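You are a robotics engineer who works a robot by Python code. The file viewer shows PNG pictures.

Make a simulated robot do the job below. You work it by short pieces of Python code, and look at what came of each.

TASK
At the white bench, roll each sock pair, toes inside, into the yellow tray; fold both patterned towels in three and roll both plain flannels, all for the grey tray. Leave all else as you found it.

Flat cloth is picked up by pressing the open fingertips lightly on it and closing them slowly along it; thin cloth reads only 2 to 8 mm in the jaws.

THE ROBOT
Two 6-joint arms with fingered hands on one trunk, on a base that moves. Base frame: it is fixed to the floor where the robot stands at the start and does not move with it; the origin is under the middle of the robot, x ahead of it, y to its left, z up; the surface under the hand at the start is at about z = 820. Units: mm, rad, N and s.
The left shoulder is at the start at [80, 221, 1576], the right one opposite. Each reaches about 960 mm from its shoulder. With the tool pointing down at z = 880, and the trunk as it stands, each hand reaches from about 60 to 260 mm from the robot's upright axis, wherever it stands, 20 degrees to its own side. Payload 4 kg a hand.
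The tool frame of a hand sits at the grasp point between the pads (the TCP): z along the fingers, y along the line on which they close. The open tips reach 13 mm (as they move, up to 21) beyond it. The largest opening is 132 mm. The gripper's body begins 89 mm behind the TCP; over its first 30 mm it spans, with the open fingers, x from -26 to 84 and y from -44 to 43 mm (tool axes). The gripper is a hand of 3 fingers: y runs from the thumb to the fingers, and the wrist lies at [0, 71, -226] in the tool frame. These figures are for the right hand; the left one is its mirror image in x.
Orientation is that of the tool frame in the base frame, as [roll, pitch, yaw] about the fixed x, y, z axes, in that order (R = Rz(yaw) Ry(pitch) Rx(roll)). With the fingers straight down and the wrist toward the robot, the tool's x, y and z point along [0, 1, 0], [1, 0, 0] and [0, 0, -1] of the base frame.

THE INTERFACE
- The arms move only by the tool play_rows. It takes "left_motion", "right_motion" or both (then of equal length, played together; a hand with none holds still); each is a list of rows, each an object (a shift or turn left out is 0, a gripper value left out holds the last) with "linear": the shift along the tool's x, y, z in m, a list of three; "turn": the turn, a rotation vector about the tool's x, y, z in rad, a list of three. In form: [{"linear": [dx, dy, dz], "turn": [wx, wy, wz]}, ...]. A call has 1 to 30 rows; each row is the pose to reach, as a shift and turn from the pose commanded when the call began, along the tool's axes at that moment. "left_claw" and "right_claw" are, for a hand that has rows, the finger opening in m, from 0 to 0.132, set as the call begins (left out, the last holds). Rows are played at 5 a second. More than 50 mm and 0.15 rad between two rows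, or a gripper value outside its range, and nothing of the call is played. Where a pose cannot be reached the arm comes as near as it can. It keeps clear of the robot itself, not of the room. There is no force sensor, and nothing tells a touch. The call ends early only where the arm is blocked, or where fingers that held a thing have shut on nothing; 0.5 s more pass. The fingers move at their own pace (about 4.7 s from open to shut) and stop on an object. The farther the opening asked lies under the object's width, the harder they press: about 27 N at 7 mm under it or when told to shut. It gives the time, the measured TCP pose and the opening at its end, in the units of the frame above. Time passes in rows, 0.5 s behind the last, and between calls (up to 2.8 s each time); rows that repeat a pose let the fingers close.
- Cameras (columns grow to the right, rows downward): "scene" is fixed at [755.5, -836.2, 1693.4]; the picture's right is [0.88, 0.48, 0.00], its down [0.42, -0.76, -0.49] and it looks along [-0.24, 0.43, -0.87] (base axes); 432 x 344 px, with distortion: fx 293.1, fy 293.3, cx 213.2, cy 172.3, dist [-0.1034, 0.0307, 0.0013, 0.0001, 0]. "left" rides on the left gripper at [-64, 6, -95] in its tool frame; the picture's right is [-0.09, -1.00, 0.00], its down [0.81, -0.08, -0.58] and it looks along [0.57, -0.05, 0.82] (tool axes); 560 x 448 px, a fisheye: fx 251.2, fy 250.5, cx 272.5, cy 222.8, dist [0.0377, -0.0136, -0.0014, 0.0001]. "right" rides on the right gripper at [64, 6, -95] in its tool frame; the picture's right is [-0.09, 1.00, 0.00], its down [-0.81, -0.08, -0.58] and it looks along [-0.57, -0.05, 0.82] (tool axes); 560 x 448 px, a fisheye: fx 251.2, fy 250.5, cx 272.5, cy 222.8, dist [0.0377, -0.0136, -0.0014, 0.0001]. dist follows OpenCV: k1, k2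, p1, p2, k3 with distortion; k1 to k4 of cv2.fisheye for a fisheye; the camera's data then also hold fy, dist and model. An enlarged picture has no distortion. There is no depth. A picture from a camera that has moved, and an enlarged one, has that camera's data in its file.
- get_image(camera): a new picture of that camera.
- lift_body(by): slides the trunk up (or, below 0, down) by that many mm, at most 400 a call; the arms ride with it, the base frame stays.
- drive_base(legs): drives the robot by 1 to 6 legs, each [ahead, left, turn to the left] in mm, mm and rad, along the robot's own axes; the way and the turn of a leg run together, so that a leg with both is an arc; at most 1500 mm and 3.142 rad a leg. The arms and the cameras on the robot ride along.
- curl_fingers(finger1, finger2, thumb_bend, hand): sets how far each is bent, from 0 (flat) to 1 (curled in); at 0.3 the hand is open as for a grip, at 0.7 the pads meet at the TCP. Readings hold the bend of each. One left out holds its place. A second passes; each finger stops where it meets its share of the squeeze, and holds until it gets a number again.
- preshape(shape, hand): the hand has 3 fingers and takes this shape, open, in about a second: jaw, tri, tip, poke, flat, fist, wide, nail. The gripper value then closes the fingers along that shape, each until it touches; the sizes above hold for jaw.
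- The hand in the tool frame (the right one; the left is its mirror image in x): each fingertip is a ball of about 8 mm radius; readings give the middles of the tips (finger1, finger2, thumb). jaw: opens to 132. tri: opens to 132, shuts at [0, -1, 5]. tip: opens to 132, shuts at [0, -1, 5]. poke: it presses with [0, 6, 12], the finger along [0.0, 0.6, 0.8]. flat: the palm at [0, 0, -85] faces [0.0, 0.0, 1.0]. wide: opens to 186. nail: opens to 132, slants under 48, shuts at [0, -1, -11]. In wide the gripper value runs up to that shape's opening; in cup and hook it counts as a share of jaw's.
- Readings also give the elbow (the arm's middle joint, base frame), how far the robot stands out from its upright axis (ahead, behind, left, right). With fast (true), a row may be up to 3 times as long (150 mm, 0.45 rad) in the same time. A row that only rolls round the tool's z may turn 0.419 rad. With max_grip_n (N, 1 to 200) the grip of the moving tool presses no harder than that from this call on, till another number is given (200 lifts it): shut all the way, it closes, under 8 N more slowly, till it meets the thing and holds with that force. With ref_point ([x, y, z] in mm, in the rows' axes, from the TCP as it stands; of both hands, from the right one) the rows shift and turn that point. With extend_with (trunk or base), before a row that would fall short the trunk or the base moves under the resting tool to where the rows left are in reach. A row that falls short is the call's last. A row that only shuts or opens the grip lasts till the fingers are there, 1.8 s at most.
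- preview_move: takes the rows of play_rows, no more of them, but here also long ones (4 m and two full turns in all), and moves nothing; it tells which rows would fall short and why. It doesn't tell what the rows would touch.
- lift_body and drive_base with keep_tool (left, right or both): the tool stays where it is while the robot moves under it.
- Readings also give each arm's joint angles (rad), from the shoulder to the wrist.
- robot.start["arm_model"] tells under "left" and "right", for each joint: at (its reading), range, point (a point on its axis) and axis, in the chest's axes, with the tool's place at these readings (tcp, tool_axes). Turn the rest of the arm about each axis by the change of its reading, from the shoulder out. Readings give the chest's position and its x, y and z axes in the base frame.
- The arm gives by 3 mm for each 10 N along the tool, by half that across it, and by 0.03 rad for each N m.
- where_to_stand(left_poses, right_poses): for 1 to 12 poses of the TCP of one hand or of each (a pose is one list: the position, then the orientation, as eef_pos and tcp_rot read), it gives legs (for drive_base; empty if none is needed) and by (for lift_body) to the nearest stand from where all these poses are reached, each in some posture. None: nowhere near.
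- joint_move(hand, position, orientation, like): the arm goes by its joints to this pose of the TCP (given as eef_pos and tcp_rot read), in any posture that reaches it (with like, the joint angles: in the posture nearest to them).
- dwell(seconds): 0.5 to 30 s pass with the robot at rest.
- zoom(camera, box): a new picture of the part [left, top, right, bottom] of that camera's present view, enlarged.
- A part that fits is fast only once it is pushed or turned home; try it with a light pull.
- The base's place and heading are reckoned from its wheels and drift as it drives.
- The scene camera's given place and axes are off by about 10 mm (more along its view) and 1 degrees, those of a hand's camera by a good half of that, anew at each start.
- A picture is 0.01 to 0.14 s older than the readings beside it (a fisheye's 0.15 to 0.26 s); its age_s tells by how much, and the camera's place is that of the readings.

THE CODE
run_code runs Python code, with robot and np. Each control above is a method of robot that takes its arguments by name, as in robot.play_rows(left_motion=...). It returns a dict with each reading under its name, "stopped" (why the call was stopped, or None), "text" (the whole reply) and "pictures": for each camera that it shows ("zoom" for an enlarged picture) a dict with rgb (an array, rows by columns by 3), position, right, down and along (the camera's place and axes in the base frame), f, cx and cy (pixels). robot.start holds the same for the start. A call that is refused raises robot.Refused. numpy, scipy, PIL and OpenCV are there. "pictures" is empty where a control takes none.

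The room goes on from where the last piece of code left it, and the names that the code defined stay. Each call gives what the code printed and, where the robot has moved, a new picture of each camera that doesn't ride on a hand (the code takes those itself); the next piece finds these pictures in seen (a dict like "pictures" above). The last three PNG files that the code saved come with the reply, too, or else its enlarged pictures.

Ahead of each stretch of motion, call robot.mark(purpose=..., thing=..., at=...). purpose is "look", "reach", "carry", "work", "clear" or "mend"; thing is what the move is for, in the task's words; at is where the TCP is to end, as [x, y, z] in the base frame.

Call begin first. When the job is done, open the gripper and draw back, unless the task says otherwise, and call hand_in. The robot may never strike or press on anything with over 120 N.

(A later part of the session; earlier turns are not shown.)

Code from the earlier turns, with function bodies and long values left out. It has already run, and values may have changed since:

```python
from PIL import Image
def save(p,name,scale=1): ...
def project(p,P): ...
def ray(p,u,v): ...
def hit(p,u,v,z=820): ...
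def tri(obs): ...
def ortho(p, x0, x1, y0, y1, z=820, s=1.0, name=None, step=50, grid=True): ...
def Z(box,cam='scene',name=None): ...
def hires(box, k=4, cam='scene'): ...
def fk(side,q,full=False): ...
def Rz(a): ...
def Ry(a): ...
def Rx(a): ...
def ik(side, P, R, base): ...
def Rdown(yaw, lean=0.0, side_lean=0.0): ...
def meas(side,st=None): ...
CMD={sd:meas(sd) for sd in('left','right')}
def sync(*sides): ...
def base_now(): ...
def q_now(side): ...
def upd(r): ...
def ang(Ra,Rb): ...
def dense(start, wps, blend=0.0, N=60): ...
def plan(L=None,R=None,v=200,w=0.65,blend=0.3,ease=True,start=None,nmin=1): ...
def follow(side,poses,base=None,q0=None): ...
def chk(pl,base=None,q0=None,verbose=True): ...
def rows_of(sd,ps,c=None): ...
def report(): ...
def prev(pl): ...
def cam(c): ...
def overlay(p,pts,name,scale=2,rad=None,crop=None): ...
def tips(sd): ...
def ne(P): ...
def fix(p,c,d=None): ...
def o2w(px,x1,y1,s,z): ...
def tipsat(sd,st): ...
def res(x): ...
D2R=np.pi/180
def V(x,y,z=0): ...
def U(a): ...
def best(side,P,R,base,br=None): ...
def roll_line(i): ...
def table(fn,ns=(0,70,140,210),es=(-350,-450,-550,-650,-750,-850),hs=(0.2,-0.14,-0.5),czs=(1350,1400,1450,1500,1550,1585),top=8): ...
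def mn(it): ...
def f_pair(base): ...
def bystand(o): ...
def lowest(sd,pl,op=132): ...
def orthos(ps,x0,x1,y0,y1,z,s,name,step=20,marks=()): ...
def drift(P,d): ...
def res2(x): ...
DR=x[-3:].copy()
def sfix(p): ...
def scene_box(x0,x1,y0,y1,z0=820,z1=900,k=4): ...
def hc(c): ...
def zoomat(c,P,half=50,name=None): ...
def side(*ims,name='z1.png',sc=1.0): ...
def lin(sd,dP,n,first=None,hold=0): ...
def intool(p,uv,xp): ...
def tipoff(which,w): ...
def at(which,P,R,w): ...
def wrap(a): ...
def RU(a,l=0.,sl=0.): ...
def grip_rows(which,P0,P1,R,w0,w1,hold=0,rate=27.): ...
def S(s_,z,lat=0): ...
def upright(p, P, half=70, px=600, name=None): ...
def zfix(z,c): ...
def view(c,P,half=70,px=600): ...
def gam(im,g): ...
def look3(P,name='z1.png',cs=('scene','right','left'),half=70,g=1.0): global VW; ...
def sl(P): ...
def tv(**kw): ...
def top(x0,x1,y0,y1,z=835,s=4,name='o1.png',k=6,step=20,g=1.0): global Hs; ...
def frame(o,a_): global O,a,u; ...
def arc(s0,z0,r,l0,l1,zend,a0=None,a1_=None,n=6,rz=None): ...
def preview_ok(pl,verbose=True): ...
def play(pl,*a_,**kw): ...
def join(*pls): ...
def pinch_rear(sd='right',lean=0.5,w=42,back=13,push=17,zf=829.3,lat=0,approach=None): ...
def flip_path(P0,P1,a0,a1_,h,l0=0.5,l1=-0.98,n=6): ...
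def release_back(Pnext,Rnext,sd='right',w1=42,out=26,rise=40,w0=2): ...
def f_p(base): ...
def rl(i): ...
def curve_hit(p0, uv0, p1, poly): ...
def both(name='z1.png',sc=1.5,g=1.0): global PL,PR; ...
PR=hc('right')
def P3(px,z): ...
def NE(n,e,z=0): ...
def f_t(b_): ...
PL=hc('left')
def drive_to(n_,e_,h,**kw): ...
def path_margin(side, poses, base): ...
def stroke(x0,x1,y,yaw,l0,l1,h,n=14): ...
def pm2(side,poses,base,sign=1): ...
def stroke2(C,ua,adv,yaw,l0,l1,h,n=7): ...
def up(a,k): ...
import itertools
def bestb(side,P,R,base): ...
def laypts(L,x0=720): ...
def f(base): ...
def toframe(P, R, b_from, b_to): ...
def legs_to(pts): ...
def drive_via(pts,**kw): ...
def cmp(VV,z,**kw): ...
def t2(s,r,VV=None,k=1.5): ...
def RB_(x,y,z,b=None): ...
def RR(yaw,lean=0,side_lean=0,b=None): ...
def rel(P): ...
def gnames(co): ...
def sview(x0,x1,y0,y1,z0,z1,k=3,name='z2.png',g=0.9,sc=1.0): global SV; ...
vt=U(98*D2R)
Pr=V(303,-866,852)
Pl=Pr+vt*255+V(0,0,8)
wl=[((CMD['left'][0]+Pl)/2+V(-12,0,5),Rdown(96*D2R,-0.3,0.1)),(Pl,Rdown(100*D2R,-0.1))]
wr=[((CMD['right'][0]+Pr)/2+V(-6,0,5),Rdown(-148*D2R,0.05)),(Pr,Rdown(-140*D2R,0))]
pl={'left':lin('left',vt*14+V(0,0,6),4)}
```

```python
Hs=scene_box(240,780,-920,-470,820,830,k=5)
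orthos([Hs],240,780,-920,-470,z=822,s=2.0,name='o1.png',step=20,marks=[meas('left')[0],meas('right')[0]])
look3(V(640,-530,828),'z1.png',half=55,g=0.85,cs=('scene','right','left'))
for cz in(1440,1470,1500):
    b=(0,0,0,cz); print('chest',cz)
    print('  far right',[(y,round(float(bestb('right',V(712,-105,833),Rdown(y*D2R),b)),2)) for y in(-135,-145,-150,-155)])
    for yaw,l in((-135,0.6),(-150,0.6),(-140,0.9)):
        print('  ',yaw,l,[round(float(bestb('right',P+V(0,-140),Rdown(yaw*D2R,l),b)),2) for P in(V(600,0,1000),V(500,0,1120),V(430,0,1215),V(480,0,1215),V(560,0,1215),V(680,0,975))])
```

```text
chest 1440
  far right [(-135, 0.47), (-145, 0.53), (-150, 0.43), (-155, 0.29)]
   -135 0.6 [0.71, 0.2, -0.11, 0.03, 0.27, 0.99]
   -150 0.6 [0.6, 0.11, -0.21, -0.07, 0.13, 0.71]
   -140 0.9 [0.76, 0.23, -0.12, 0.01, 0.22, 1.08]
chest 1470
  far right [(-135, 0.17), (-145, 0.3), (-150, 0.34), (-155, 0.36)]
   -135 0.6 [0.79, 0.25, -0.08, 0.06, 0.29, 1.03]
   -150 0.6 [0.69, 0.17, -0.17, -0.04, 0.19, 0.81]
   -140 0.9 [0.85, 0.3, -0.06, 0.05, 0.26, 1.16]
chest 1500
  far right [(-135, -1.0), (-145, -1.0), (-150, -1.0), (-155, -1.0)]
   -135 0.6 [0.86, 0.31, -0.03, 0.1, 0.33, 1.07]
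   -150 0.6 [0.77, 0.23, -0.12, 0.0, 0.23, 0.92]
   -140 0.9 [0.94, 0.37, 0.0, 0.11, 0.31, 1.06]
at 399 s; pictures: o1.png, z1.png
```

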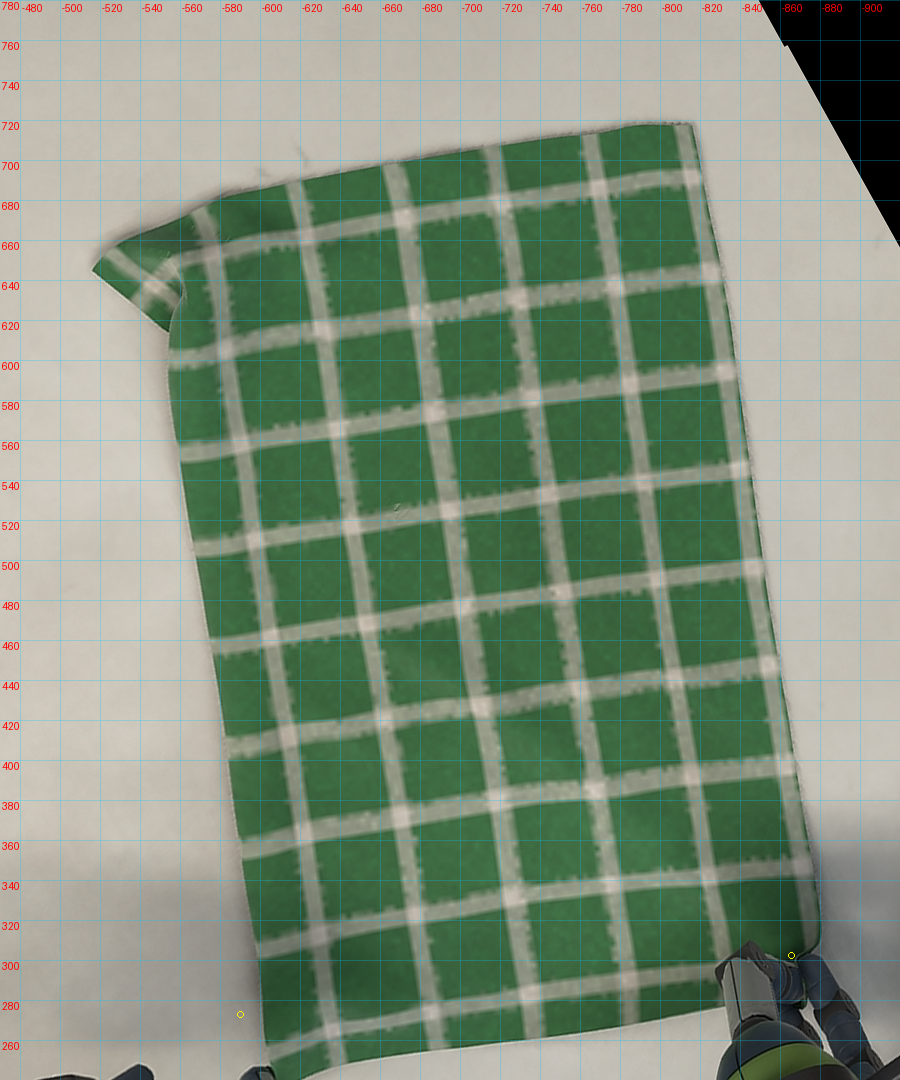

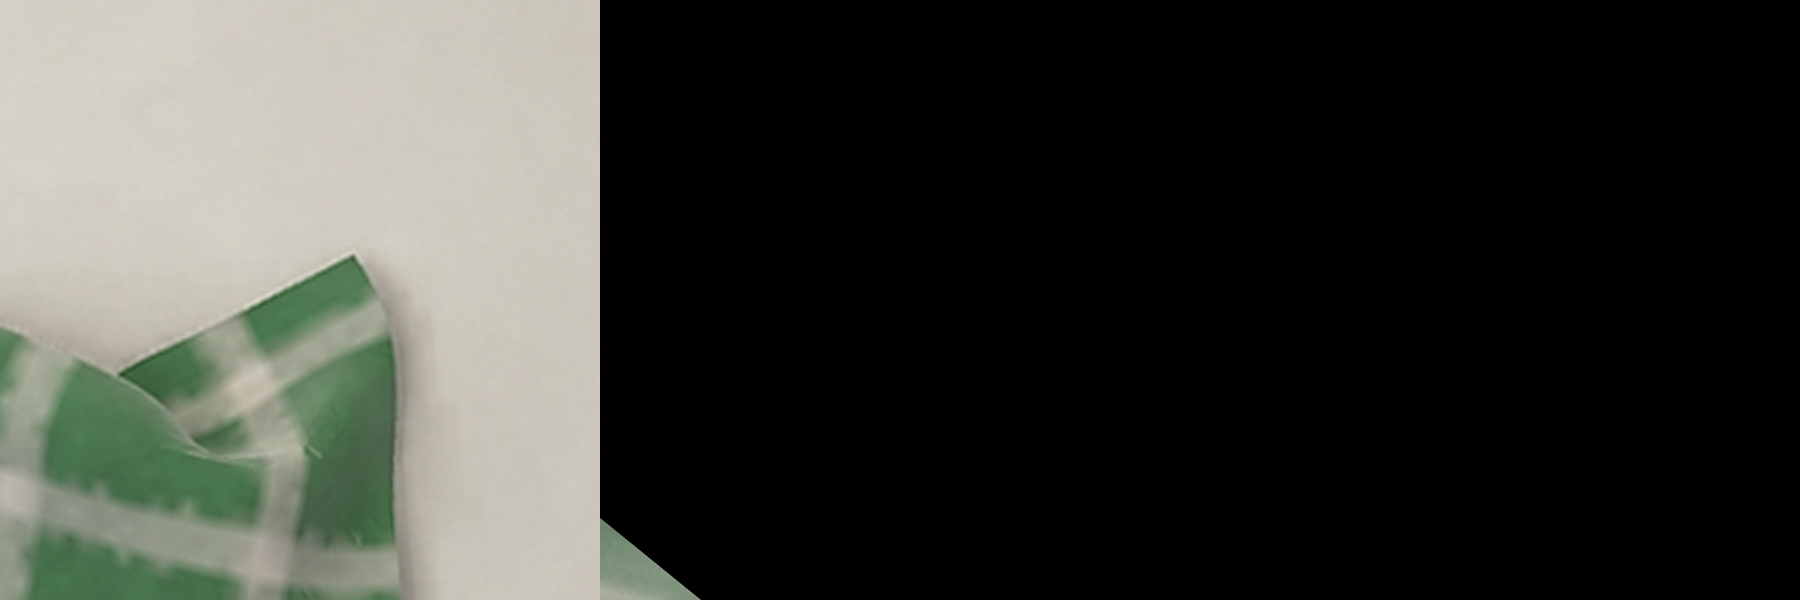

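```python
def Rzy(z,y):
    z=np.array(z,float); z/=np.linalg.norm(z); y=np.array(y,float); y=y-z*(y@z); y/=np.linalg.norm(y); return np.stack([np.cross(y,z),y,z],1)
def dirv(yaw,el): return V(np.cos(yaw*D2R)*np.cos(el*D2R),np.sin(yaw*D2R)*np.cos(el*D2R),np.sin(el*D2R))
b=(0,0,0,1580)
for P in(V(430,200,960),V(520,150,980),V(600,150,1000),V(600,50,1000)):
    print(P)
    for yz in(-10,-40,-70,-100):
        print('   z yaw',yz,[(el,round(float(bestb('left',P,Rzy(dirv(yz,el),U((yz-90)*D2R)),b)),2),round(float(best('left',P,Rzy(dirv(yz,el),U((yz-90)*D2R)),b)),2)) for el in(0,-20,-40)])
for P in(V(450,130,1260),V(550,100,1290),V(600,0,1300),V(600,100,1380)):
    print(P,[(y,l,round(float(bestb('right',P,Rdown(y*D2R,l),b)),2)) for y in(-90,-110,-130) for l in(0.6,1.0)])
```

```text
[430. 200. 960.]
   z yaw -10 [(0, 0.78, 0.78), (-20, 0.67, 0.67), (-40, -1.0, 0.67)]
   z yaw -40 [(0, 0.38, 0.83), (-20, 0.7, 0.7), (-40, -1.0, 0.66)]
   z yaw -70 [(0, 0.57, 0.72), (-20, 0.4, 0.95), (-40, 0.17, 0.78)]
   z yaw -100 [(0, -1.0, -1.0), (-20, 0.5, 0.54), (-40, 0.42, 0.68)]
[520. 150. 980.]
   z yaw -10 [(0, 0.91, 0.91), (-20, 0.88, 0.88), (-40, -1.0, 0.89)]
   z yaw -40 [(0, -0.14, 0.95), (-20, -0.18, 0.85), (-40, -1.0, 0.85)]
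   z yaw -70 [(0, 0.6, 0.67), (-20, 0.29, 1.07), (-40, -1.0, 0.6)]
   z yaw -100 [(0, -1.0, -1.0), (-20, 0.45, 0.67), (-40, 0.29, 0.79)]
[ 600.  150. 1000.]
   z yaw -10 [(0, 0.86, 0.86), (-20, -1.0, 1.05), (-40, -1.0, 0.98)]
   z yaw -40 [(0, -0.16, 0.86), (-20, -1.0, 1.04), (-40, -1.0, 0.97)]
   z yaw -70 [(0, 0.45, 0.45), (-20, 0.23, 0.95), (-40, -1.0, 0.53)]
   z yaw -100 [(0, -1.0, -1.0), (-20, 0.18, 0.18), (-40, 0.3, 0.8)]
[ 600.   50. 1000.]
   z yaw -10 [(0, 0.68, 0.68), (-20, -1.0, 0.9), (-40, -1.0, 0.78)]
   z yaw -40 [(0, 0.21, 0.83), (-20, -1.0, 1.07), (-40, -1.0, 1.02)]
   z yaw -70 [(0, 0.55, 0.55), (-20, 0.2, 1.0), (-40, -1.0, 0.3)]
   z yaw -100 [(0, -1.0, -1.0), (-20, 0.43, 0.43), (-40, 0.16, 0.76)]
[ 450.  130. 1260.] [(-90, 0.6, 0.53), (-90, 1.0, 0.63), (-110, 0.6, 0.37), (-110, 1.0, 0.43), (-130, 0.6, 0.03), (-130, 1.0, 0.33)]
[ 550.  100. 1290.] [(-90, 0.6, 0.48), (-90, 1.0, 0.66), (-110, 0.6, 0.5), (-110, 1.0, 0.62), (-130, 0.6, 0.19), (-130, 1.0, 0.46)]
[ 600.    0. 1300.] [(-90, 0.6, 0.33), (-90, 1.0, 0.47), (-110, 0.6, 0.57), (-110, 1.0, 0.73), (-130, 0.6, 0.36), (-130, 1.0, 0.51)]
[ 600.  100. 1380.] [(-90, 0.6, 0.42), (-90, 1.0, 0.65), (-110, 0.6, 0.4), (-110, 1.0, 0.66), (-130, 0.6, 0.13), (-130, 1.0, 0.37)]
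at 399 s; pictures: none, as the robot has not moved
```

```python
wr=[(RB_(345,-205,980),RR(-130,0.2)),(RB_(430,-120,1140),RR(-120,0.55)),(RB_(500,-40,1240),RR(-112,0.8))]
wl=[(RB_(290,110,940),RR(107,0.15,0.1)),(RB_(340,190,975),RR(110,0.4,0.3)),(RB_(385,225,990),RR(110,0.6,0.5))]
pl=plan(L=wl,R=wr,v=170); chk(pl)
robot.mark(purpose='mend',thing='green checked towel: lift by one corner so the tucked strip opens',at=[float(v) for v in wr[-1][0]])
play(pl,lc=50)
both(g=0.8); sview(330,780,-900,-480,820,1240,k=3,sc=1.1)
```

```text
left rows 17 min margin 0.50 at 16 [ 0.71 -0.46  1.8   1.39 -1.51  0.94] end [ 0.71 -0.46  1.8   1.39 -1.51  0.94] max dq 0.14 elbow zmin 1226
right rows 17 min margin 0.36 at 11 [ 0.17 -0.24  2.21  1.18 -1.39  2.05] end [ 0.04 -0.02  2.13  1.33 -1.32  2.15] max dq 0.09 elbow zmin 1203
left hand would fall short: row 9, 10, 11, 12, 13, 14, 15, 16, 17 (row 9: the arm would meet the robot's body; short by 8.0 mm and 0.035 rad; the last pose is in reach with the trunk moved by -700.0 mm; with extend_with the robot looks for a place from which the rows are in reach)
left fingertips at the last pose, as now bent (base frame): [[430.0, -398.0, 976.0], [412.0, -410.0, 967.0], [431.0, -447.0, 1003.0]]
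right fingertips at the last pose, as now bent (base frame): [[520.0, -704.0, 1235.0], [499.0, -693.0, 1233.0], [510.0, -698.0, 1239.0]]
Traceback (most recent call last):
  File "code132", line 5, in <module>
    play(pl,lc=50)
    ~~~~^^^^^^^^^^
  File "code47", line 11, in play
    if not preview_ok(pl): raise RuntimeError('preview')
                           ^^^^^^^^^^^^^^^^^^^^^^^^^^^^^
RuntimeError: preview
at 399 s; pictures: scene
```

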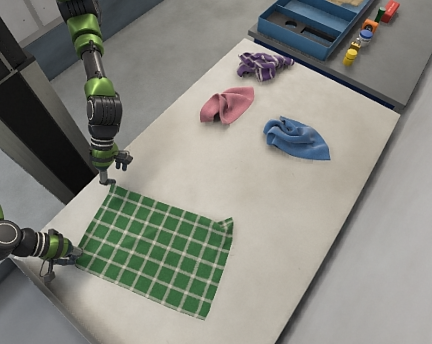

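```python
wr=[(RB_(355,-205,980),RR(-130,0.2)),(RB_(470,-125,1140),RR(-120,0.55)),(RB_(570,-50,1245),RR(-112,0.8))]
wl=[(RB_(320,110,945),RR(107,0.1,0.05)),(RB_(410,185,980),RR(108,0.35,0.25)),(RB_(475,205,995),RR(108,0.55,0.45))]
pl=plan(L=wl,R=wr,v=170); chk(pl)
robot.mark(purpose='mend',thing='green checked towel: lift by one corner so the tucked strip opens',at=[float(v) for v in wr[-1][0]])
play(pl,lc=50)
both(g=0.8); sview(330,780,-900,-480,820,1240,k=3,sc=1.1)
```

```text
left rows 18 min margin 0.61 at 5 [-0.07 -0.46  1.95  0.8  -1.19  1.73] end [ 0.42 -0.26  1.72  1.34 -1.3   1.13] max dq 0.12 elbow zmin 1208
right rows 18 min margin 0.45 at 10 [ 0.21 -0.21  2.12  1.11 -1.4   2.02] end [ 0.06  0.16  1.93  1.34 -1.33  2.13] max dq 0.08 elbow zmin 1203
  left [ 510.6 -453.3  994.9] err [-0.1  1.2 -0.1] 0.005 w 50.2 q [ 0.44 -0.27  1.73  1.34 -1.32  1.12] |  right [ 577.  -718.2 1244.3] err [ 0.1  0.2 -0.7] 0.003 w 0.0 q [ 0.05  0.15  1.94  1.34 -1.32  2.13] | t 403.6
(872, 1013, 3)
at 405 s; pictures: scene, z1.png, z2.png
```

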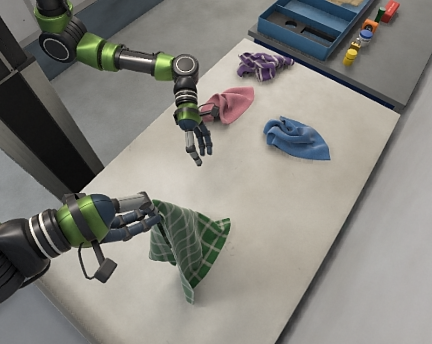

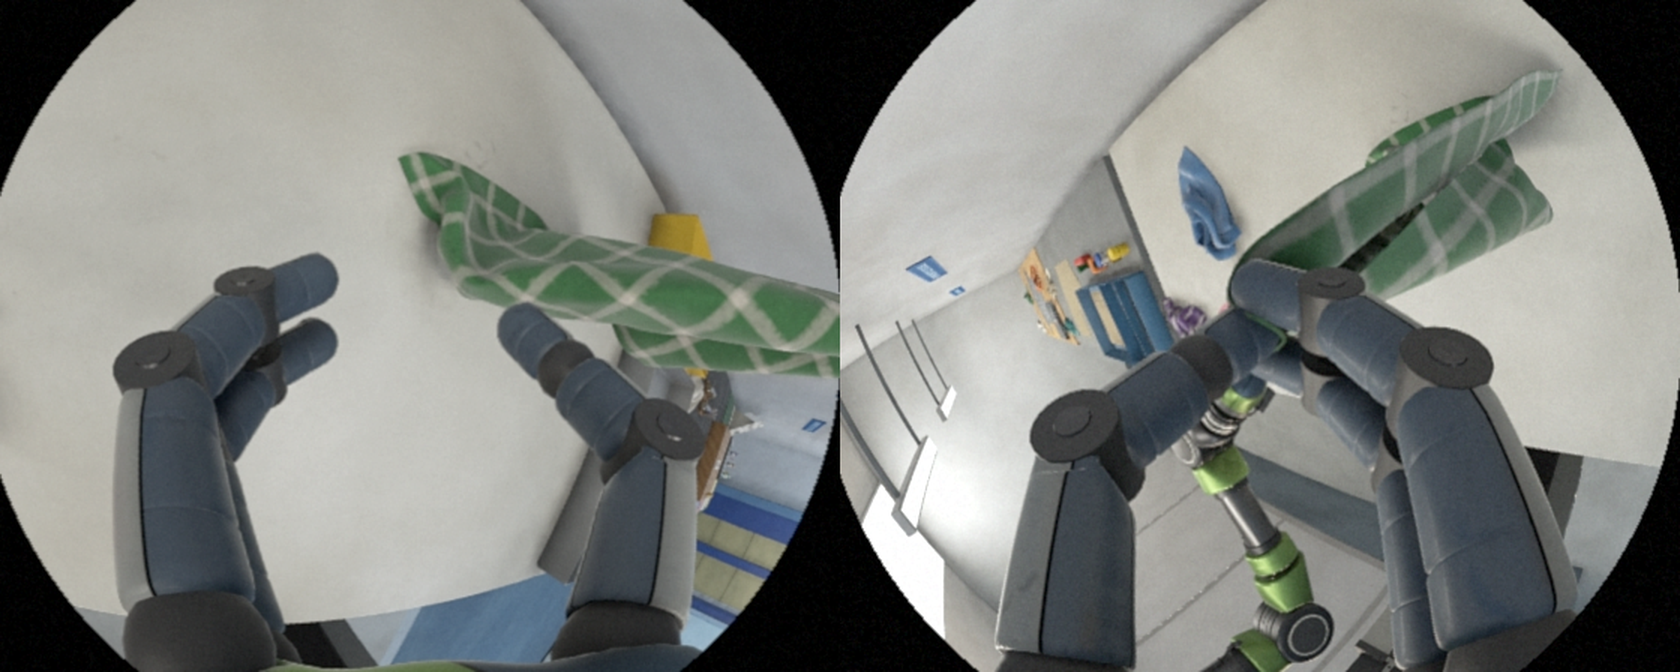

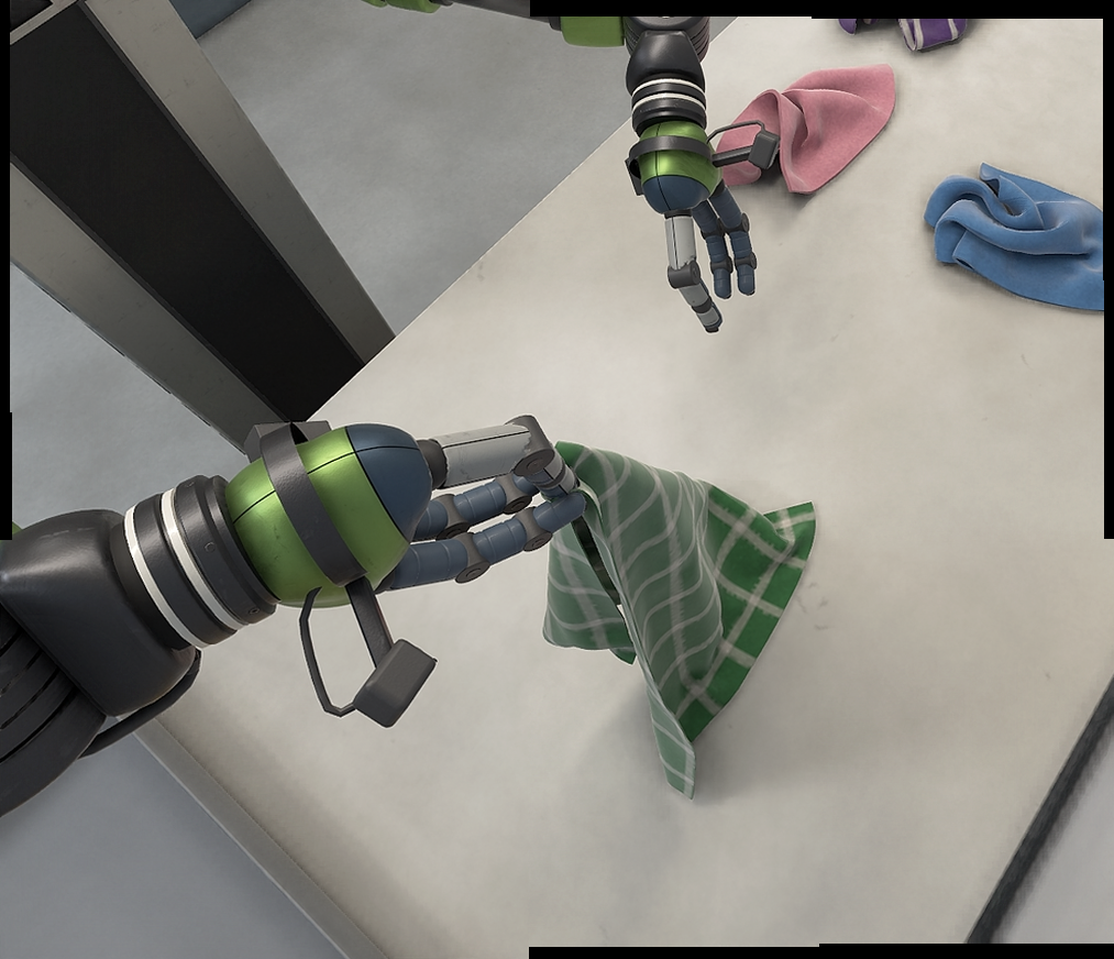

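```python
X,e=tri([(SV,633/1.1,662/1.1),(PR,1505/1.5-560,140/1.5)]); print(X,e)
X2,e=tri([(SV,545/1.1,632/1.1),(PR,1552/1.5-560,215/1.5),(PL,622/1.5,345/1.5)]); print(X2,e)
print(tri([(SV,692/1.1,797/1.1),(PR,1560/1.5-560,70/1.5)]))
look3((X+X2)/2+V(0,0,30),'z1.png',half=110,g=0.75)
```

```text
[ 603.56633902 -743.80280027  972.35423205] [np.float64(0.33716369234426924), np.float64(0.33716369234441)]
[ 530.55391009 -754.36328957  932.33244298] [np.float64(7.5974902896622005), np.float64(2.5797544733139524), np.float64(9.258994334672842)]
(array([ 665.48366185, -803.72088457,  784.8583727 ]), [np.float64(9.859353203972582), np.float64(9.859353203972784)])
at 405 s; pictures: z1.png
```

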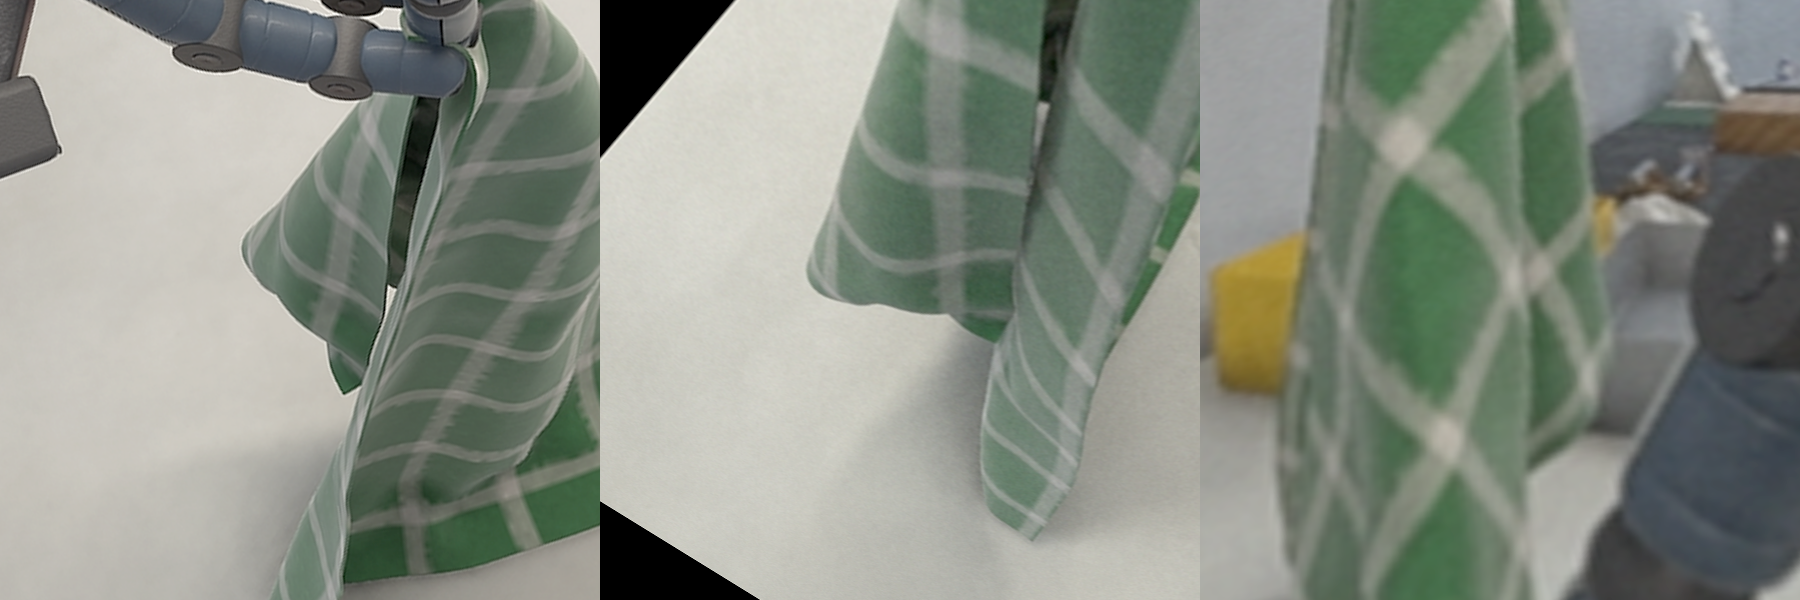

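```python
def okb(side,P,R,base):
    s_=[min(m,(q[1]+0.42)*2) for q,m,e in ik(side,P,R,base) if q[4]<0 and q[5]>0]
    return max(s_) if s_ else -1
def nf_scan(phi,mx,my,cz,hw=140,verbose=False):
    b=(0,0,0,cz); e_=U(phi*D2R); s_=U((phi+90)*D2R); M=V(mx,my)   # M: middle of the free edge; s_: laying direction
    out=[]
    for nm,s,z,sl_l,sl_r,ll in(('hang',-20,1290,0.9,-0.2,0.3),('mid',120,1140,0.6,0,0.2),('lay',280,975,0.2,0,0),('fold',150,862,0,0,0),('pinch',15,833,0,0,0),('top2',150,960,0,0,0.3),('end2',290,860,0,0,0.4),('pinch3',280,836,0,0,0.3)):
        C=M+s_*s+V(0,0,z)
        ml=okb('left',C-e_*hw,Rdown((phi+90)*D2R,ll,sl_l),b); mr=okb('right',C+e_*hw,Rdown((phi-90)*D2R,0.4 if z>1000 else -ll,sl_r),b)
        out.append((nm,round(float(ml),2),round(float(mr),2)))
    if verbose: print(out)
    return min(min(o_[1:]) for o_ in out)
res_=[]
for phi,mx,my,cz in itertools.product((15,0,-15,-30,-45),(400,450,500,550,600),(-250,-180,-110,-40),(1420,1470,1520,1580)):
    res_.append((nf_scan(phi,mx,my,cz),phi,mx,my,cz))
res_.sort(reverse=True)
for r in res_[:8]: print(r); nf_scan(*r[1:],verbose=True)
```

```text
(-0.0, -15, 450, -250, 1420)
[('hang', 0.12, 0.01), ('mid', -0.0, 0.17), ('lay', 0.17, 0.49), ('fold', 0.49, 0.54), ('pinch', 0.75, 0.42), ('top2', 0.37, 0.26), ('end2', 0.18, 0.3), ('pinch3', 0.26, 0.4)]
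(-0.01, -15, 400, -250, 1470)
[('hang', 0.11, -0.01), ('mid', -0.01, 0.18), ('lay', 0.21, 0.54), ('fold', 0.57, 0.6), ('pinch', 0.8, 0.47), ('top2', 0.47, 0.31), ('end2', 0.25, 0.51), ('pinch3', 0.36, 0.56)]
(-0.04, 0, 500, -250, 1420)
[('hang', 0.38, -0.04), ('mid', 0.1, 0.08), ('lay', 0.22, 0.4), ('fold', 0.67, 0.47), ('pinch', 0.58, 0.4), ('top2', 0.49, 0.23), ('end2', 0.32, 0.37), ('pinch3', 0.35, 0.4)]
(-0.07, 0, 450, -250, 1470)
[('hang', 0.36, -0.07), ('mid', 0.11, 0.08), ('lay', 0.05, 0.45), ('fold', 0.63, 0.52), ('pinch', 0.55, 0.43), ('top2', 0.43, 0.28), ('end2', 0.09, 0.54), ('pinch3', 0.12, 0.54)]
(-0.07, 0, 450, -250, 1420)
[('hang', 0.34, -0.07), ('mid', 0.04, 0.04), ('lay', 0.12, 0.35), ('fold', 0.62, 0.4), ('pinch', 0.48, 0.31), ('top2', 0.39, 0.15), ('end2', 0.05, 0.57), ('pinch3', 0.09, 0.63)]
(-0.07, -30, 400, -250, 1420)
[('hang', -0.07, 0.02), ('mid', -0.01, 0.23), ('lay', -0.02, 0.54), ('fold', 0.3, 0.59), ('pinch', 0.58, 0.46), ('top2', 0.13, 0.26), ('end2', -0.02, 0.44), ('pinch3', 0.06, 0.55)]
(-0.09, -15, 400, -250, 1420)
[('hang', 0.09, -0.03), ('mid', -0.09, 0.13), ('lay', 0.18, 0.43), ('fold', 0.54, 0.48), ('pinch', 0.72, 0.35), ('top2', 0.41, 0.19), ('end2', 0.18, 0.62), ('pinch3', 0.28, 0.69)]
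(-0.13, 0, 450, -180, 1420)
[('hang', 0.12, -0.01), ('mid', -0.13, 0.14), ('lay', -0.02, 0.45), ('fold', 0.39, 0.5), ('pinch', 0.56, 0.39), ('top2', 0.29, 0.23), ('end2', 0.06, 0.46), ('pinch3', 0.05, 0.52)]
at 405 s; pictures: none, as the robot has not moved
```

```python
wr=[(RB_(555,30,1170),RR(-105,0.8)),(RB_(525,150,1010),RR(-95,0.7)),(RB_(500,235,875),RR(-88,0.55))]
wl=[(RB_(470,300,1000),RR(112,0.4,0.25)),(RB_(455,410,1000),RR(118,0.25,0.1)),(RB_(450,450,1000),RR(120,0.2,0.0))]
pl=plan(L=wl,R=wr,v=170); chk(pl); print(preview_ok(pl), ne(wr[-1][0]), wr[-1][0].round(), wl[-1][0].round())
```

```text
left rows 17 min margin 0.17 at 16 [ 0.81  0.19  1.45  0.89 -1.84  1.45] end [ 0.81  0.19  1.45  0.89 -1.84  1.45] max dq 0.08 elbow zmin 1203
right rows 17 min margin -9.00 at 14 [-0.51  0.48  0.59  1.56 -0.99  1.14] end [-0.51  0.48  0.59  1.56 -0.99  1.14] max dq 0.25 elbow zmin 1212
right hand would fall short: row 15, 16, 17 (row 15: the arm is stretched; short by 12.0 mm and 0.017 rad; the last pose is in reach with the trunk moved by -150.0 mm; with extend_with the robot looks for a place from which the rows are in reach)
left fingertips at the last pose, as now bent (base frame): [[511.0, -174.0, 989.0], [489.0, -183.0, 989.0], [526.0, -238.0, 1004.0]]
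right fingertips at the last pose, as now bent (base frame): [[552.0, -428.0, 869.0], [528.0, -426.0, 868.0], [540.0, -426.0, 874.0]]
False [ 593. -348.] [ 539. -427.  875.] [ 513. -208. 1000.]
at 405 s; pictures: scene
```

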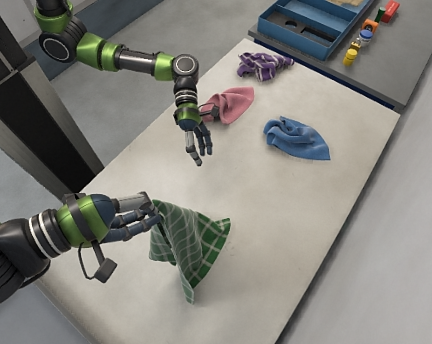

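```python
wr=[(RB_(555,30,1170),RR(-105,0.7)),(RB_(525,145,1010),RR(-95,0.4)),(RB_(495,225,872),RR(-85,0.0))]
wl=[(RB_(470,300,1000),RR(112,0.4,0.25)),(RB_(460,400,985),RR(122,0.25,0.1)),(RB_(465,430,965),RR(130,0.3,0.0))]
pl=plan(L=wl,R=wr,v=170); chk(pl)
robot.mark(purpose='mend',thing='green checked towel: lay it down with corner A on top',at=[float(v) for v in wr[-1][0]])
play(pl)
both(g=0.8); sview(380,760,-880,-380,820,900,k=3,sc=1.2)
```

```text
left rows 17 min margin 0.34 at 10 [ 0.75  0.05  1.55  0.97 -1.67  1.43] end [ 0.81  0.14  1.38  0.99 -1.64  1.47] max dq 0.08 elbow zmin 1203
right rows 17 min margin -9.00 at 15 [-0.69  0.7   0.35  0.92 -0.77  1.6 ] end [-0.69  0.7   0.35  0.92 -0.77  1.6 ] max dq 0.42 elbow zmin 1214
right hand would fall short: row 16, 17 (row 16: the arm is stretched; short by 17.0 mm and 0.052 rad; the last pose is in reach with the trunk moved by -150.0 mm; with extend_with the robot looks for a place from which the rows are in reach)
left fingertips at the last pose, as now bent (base frame): [[519.0, -197.0, 951.0], [499.0, -210.0, 951.0], [544.0, -257.0, 972.0]]
right fingertips at the last pose, as now bent (base frame): [[546.0, -439.0, 867.0], [522.0, -440.0, 866.0], [534.0, -436.0, 870.0]]
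Traceback (most recent call last):
  File "code137", line 5, in <module>
    play(pl)
    ~~~~^^^^
  File "code47", line 11, in play
    if not preview_ok(pl): raise RuntimeError('preview')
                           ^^^^^^^^^^^^^^^^^^^^^^^^^^^^^
RuntimeError: preview
at 405 s; pictures: scene
```

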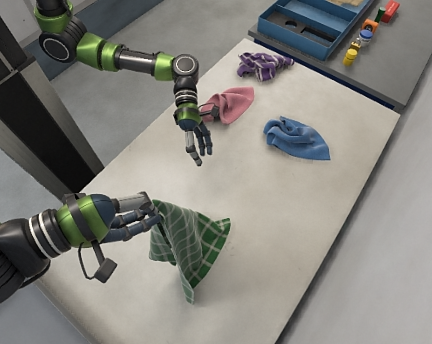

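```python
bn=base_now(); bl=(*bn[:3],bn[3]-80); st={sd:(CMD[sd][0]+V(0,0,-80),CMD[sd][1]) for sd in CMD}
wr=[(RB_(552,60,1100),RR(-104,0.65)),(RB_(527,160,985),RR(-95,0.4)),(RB_(500,228,872),RR(-88,0.15))]
wl=[(RB_(470,320,945),RR(114,0.4,0.2)),(RB_(465,410,965),RR(125,0.3,0.05)),(RB_(470,435,965),RR(132,0.3,0.0))]
pl=plan(L=wl,R=wr,v=170,start=st); c_=chk(pl,base=bl)
assert min(v[0] for v in c_.values())>0.1
upd(robot.lift_body(by=-80)); sync()
play(plan(L=wl,R=wr,v=170))
both(g=0.8); sview(380,760,-880,-380,820,900,k=3,sc=1.2)
```

```text
left rows 15 min margin 0.24 at 9 [ 0.78  0.1   1.66  1.02 -1.77  1.62] end [ 0.81  0.14  1.61  1.01 -1.73  1.69] max dq 0.09 elbow zmin 1123
right rows 15 min margin 0.63 at 14 [-0.68  0.52  0.84  0.83 -0.95  1.86] end [-0.68  0.52  0.84  0.83 -0.95  1.86] max dq 0.15 elbow zmin 1135
  left [ 530.5 -225.7  964.6] err [-0.7 -0.4 -0.4] 0.003 w 50.2 q [ 0.82  0.13  1.62  1.02 -1.74  1.69] |  right [ 538.6 -434.6  871.1] err [ 0.5 -0.2 -0.9] 0.003 w 0.0 q [-0.69  0.51  0.85  0.82 -0.94  1.87] | t 411.4
(645, 654, 3)
at 411 s; pictures: scene, z1.png, z2.png
```

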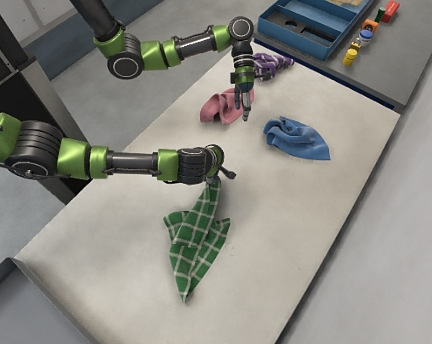

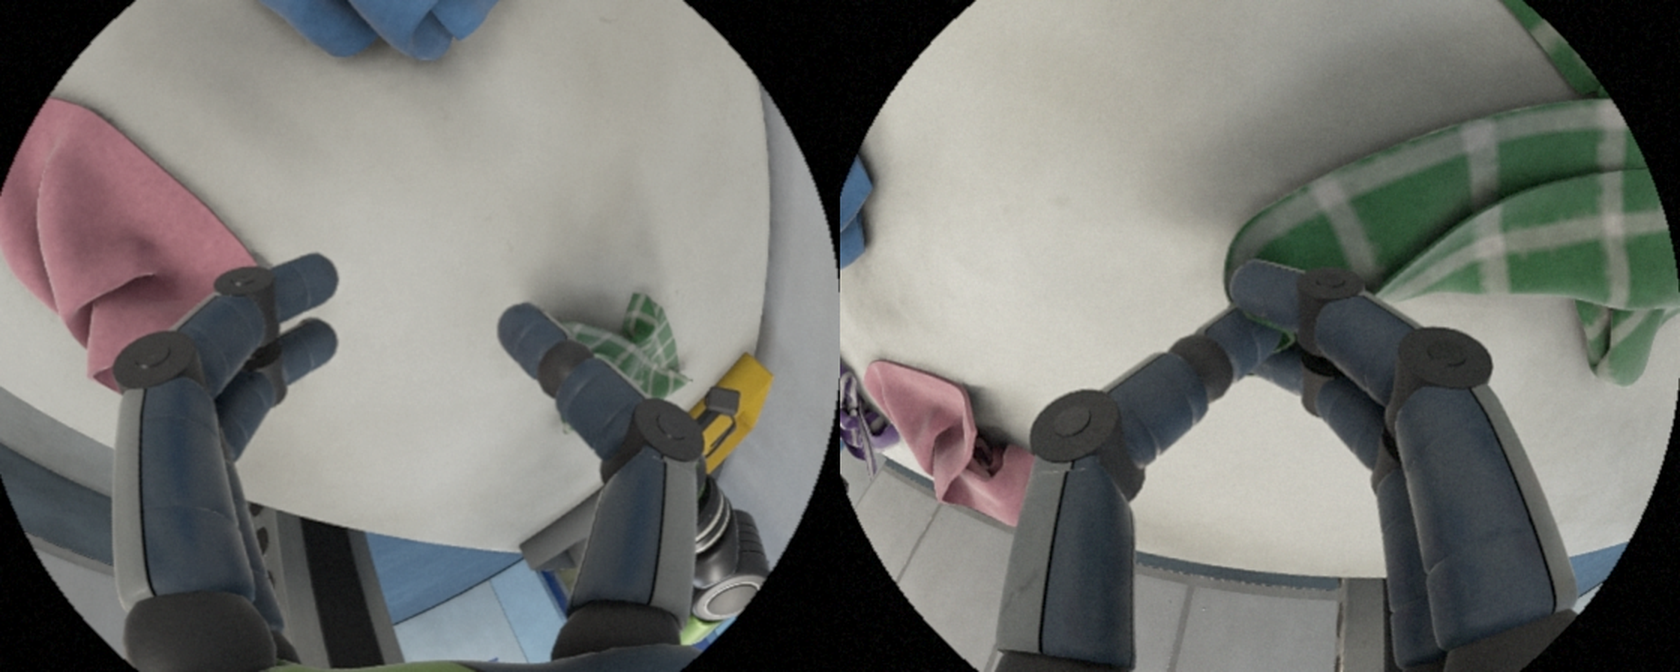

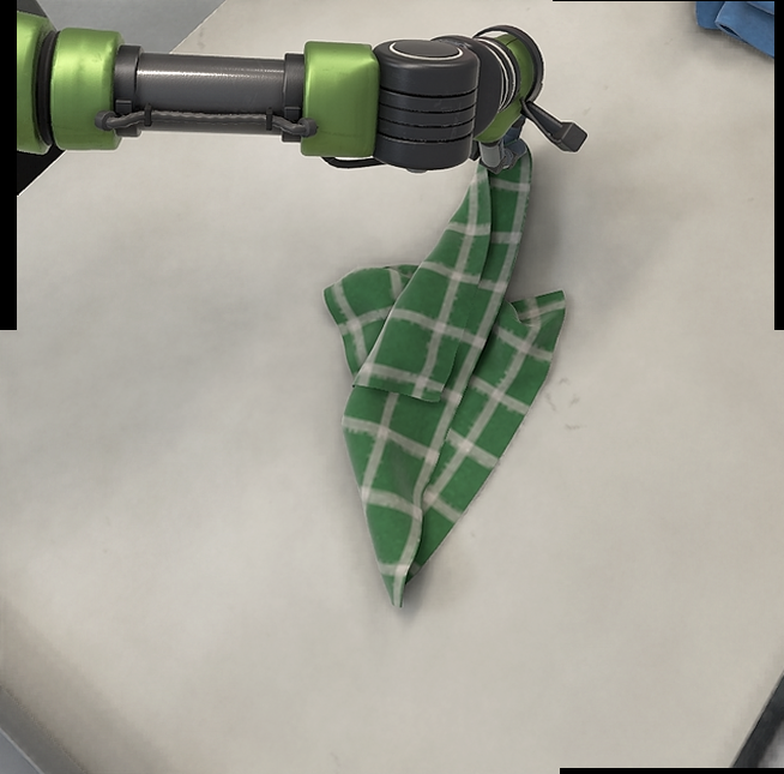

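```python
Hs=scene_box(450,700,-860,-420,820,860,k=6); Image.fromarray(up(gam(Hs['rgb'],0.85),1.5)).save('z1.png')
orthos([Hs],440,720,-880,-400,z=826,s=3.2,name='o1.png',step=20,marks=[meas('right')[0]])
```

```text
at 411 s; pictures: z1.png, o1.png
```

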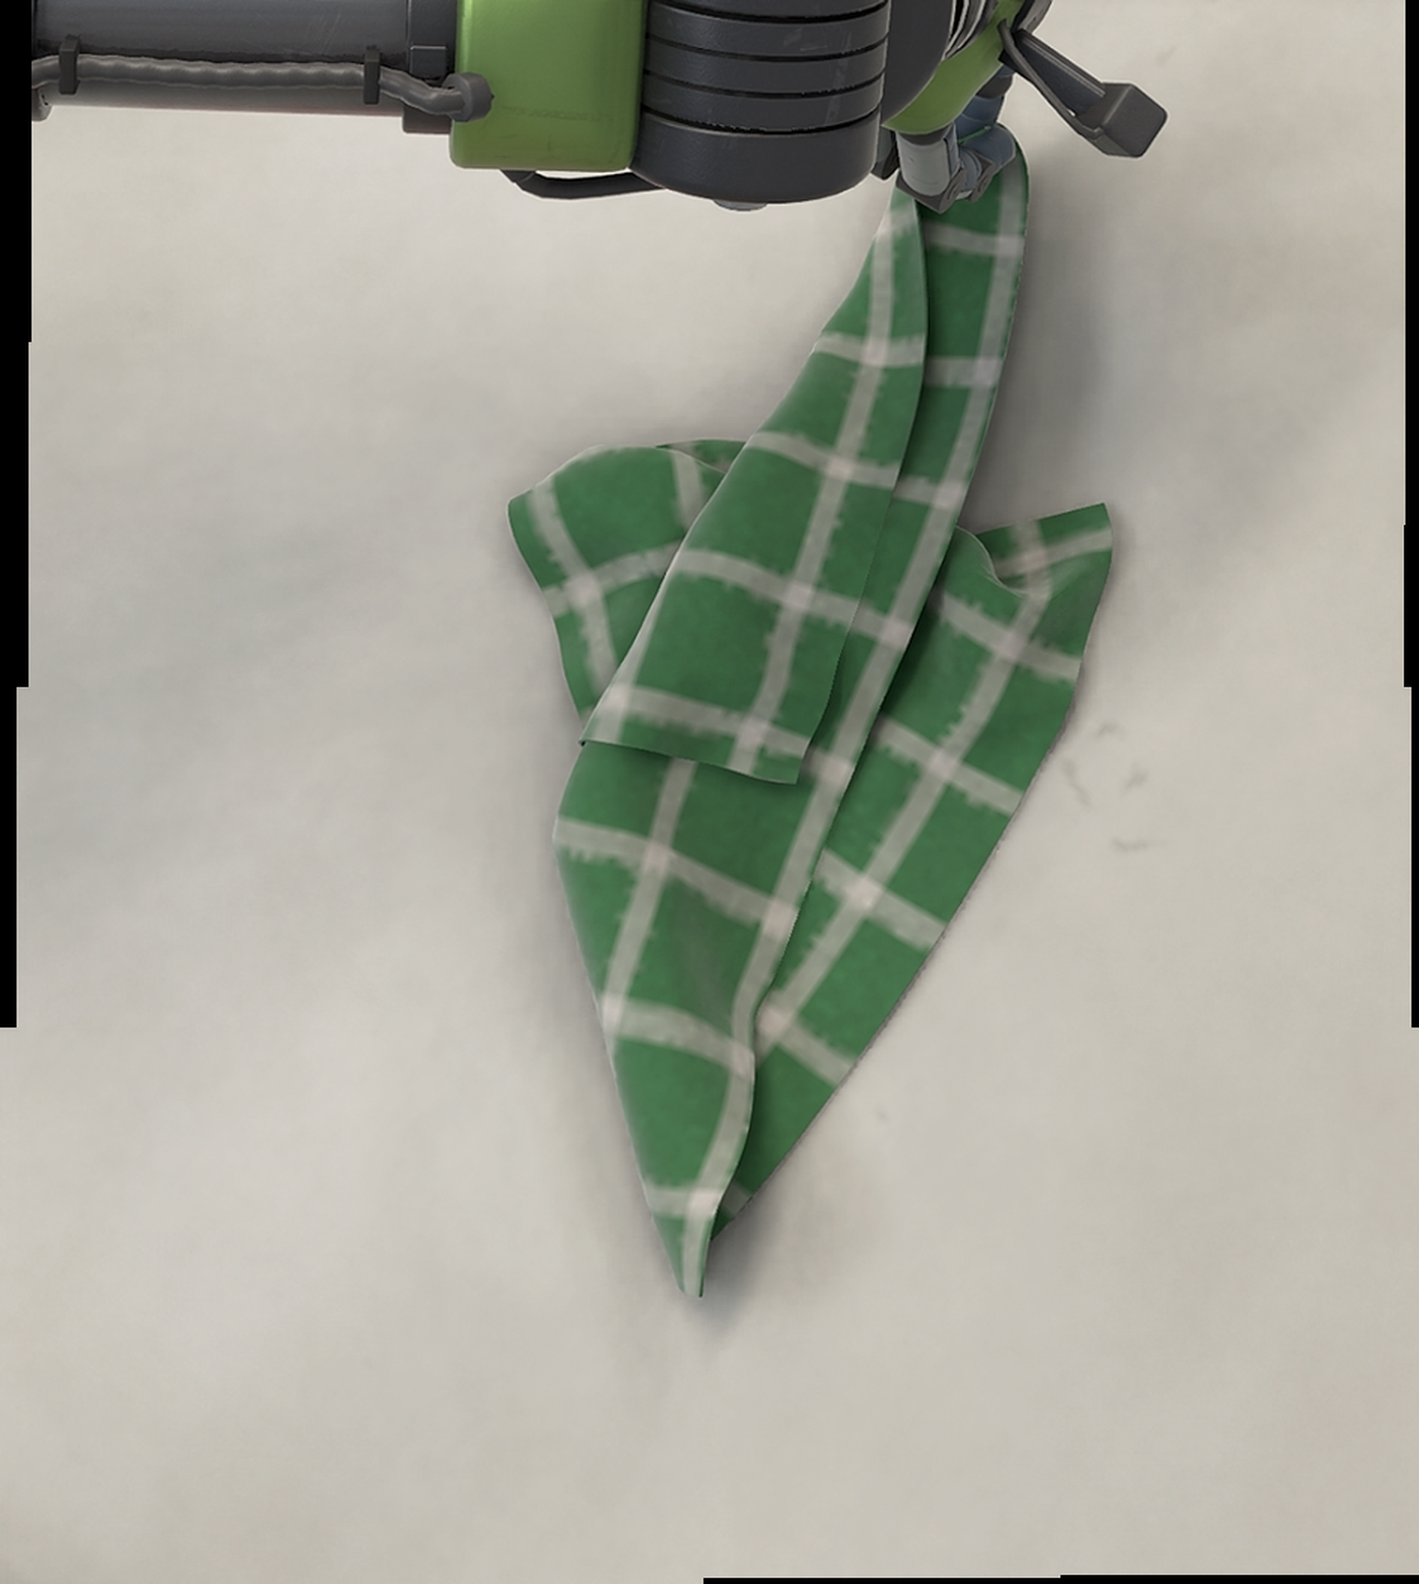

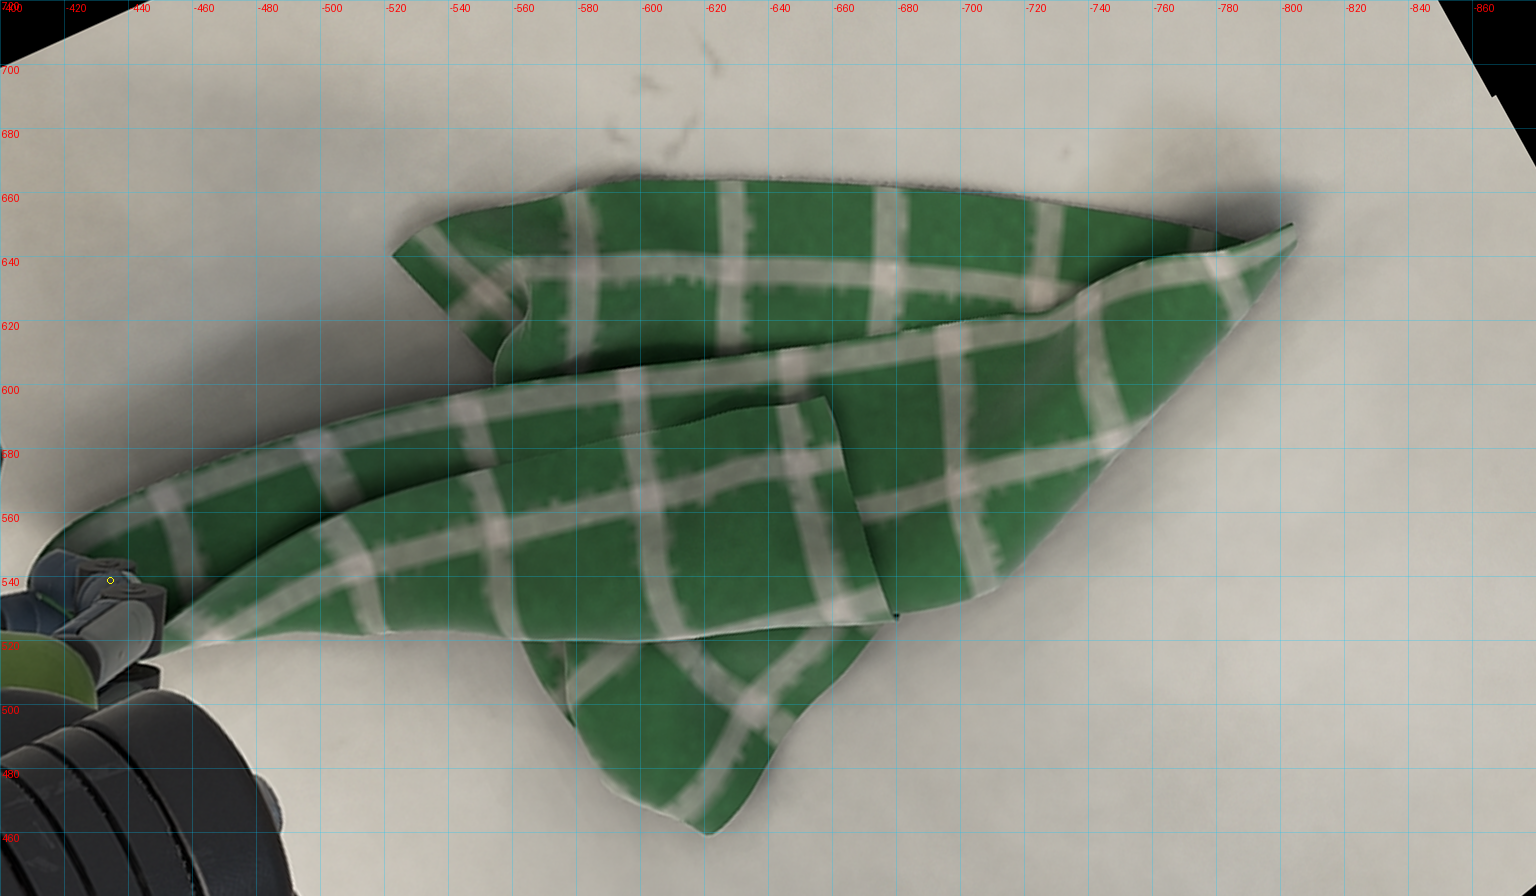

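```python
robot.mark(purpose='reach',thing='green checked towel, corners A and B again',at=[590.,-665.,935.])
P,R_=CMD['right']
p0={'right':[(P+V(0,2*i,1.5*i),R_) for i in(1,2,3)],'left':[CMD['left']]*3}
st={sd:p0[sd][-1] for sd in p0}
wr=[(P+V(2,0,45),R_),(V(565,-560,945),Rdown(-120*D2R,0.1)),(V(590,-680,935),Rdown(-150*D2R,0.0))]
wl=[(CMD['left'][0]+V(0,-5,0),CMD['left'][1]),(V(530,-300,955),Rdown(118*D2R,0.3)),(V(525,-385,925),Rdown(108*D2R,0.3))]
pl=join(p0,plan(L=wl,R=wr,v=180,start=st)); chk(pl); play(pl,rc=34,lc=40)
both(g=0.8); look3(V(590,-665,840),'z2.png',half=55,g=0.8); VA=dict(VW); look3(V(535,-410,835),'z3.png',half=60,g=0.8); VB=dict(VW)
```

```text
right rows 15 min margin 0.17 at 14 [-0.36  0.24  1.48  0.2  -1.06  2.83] end [-0.36  0.24  1.48  0.2  -1.06  2.83] max dq 0.14 elbow zmin 1145
left rows 15 min margin 0.28 at 0 [ 0.81  0.14  1.62  1.01 -1.73  1.69] end [ 0.47  0.01  1.65  1.   -1.66  1.62] max dq 0.04 elbow zmin 1126
  left [ 524.6 -385.8  925.1] err [-0.4 -0.8  0.1] 0.007 w 40.3 q [ 0.48  0.01  1.65  1.01 -1.67  1.62] |  right [ 590.2 -680.8  934.9] err [ 0.2 -0.8 -0.1] 0.004 w 33.8 q [-0.37  0.24  1.49  0.2  -1.05  2.84] | t 415.1
at 415 s; pictures: scene, z1.png, z2.png, z3.png
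```

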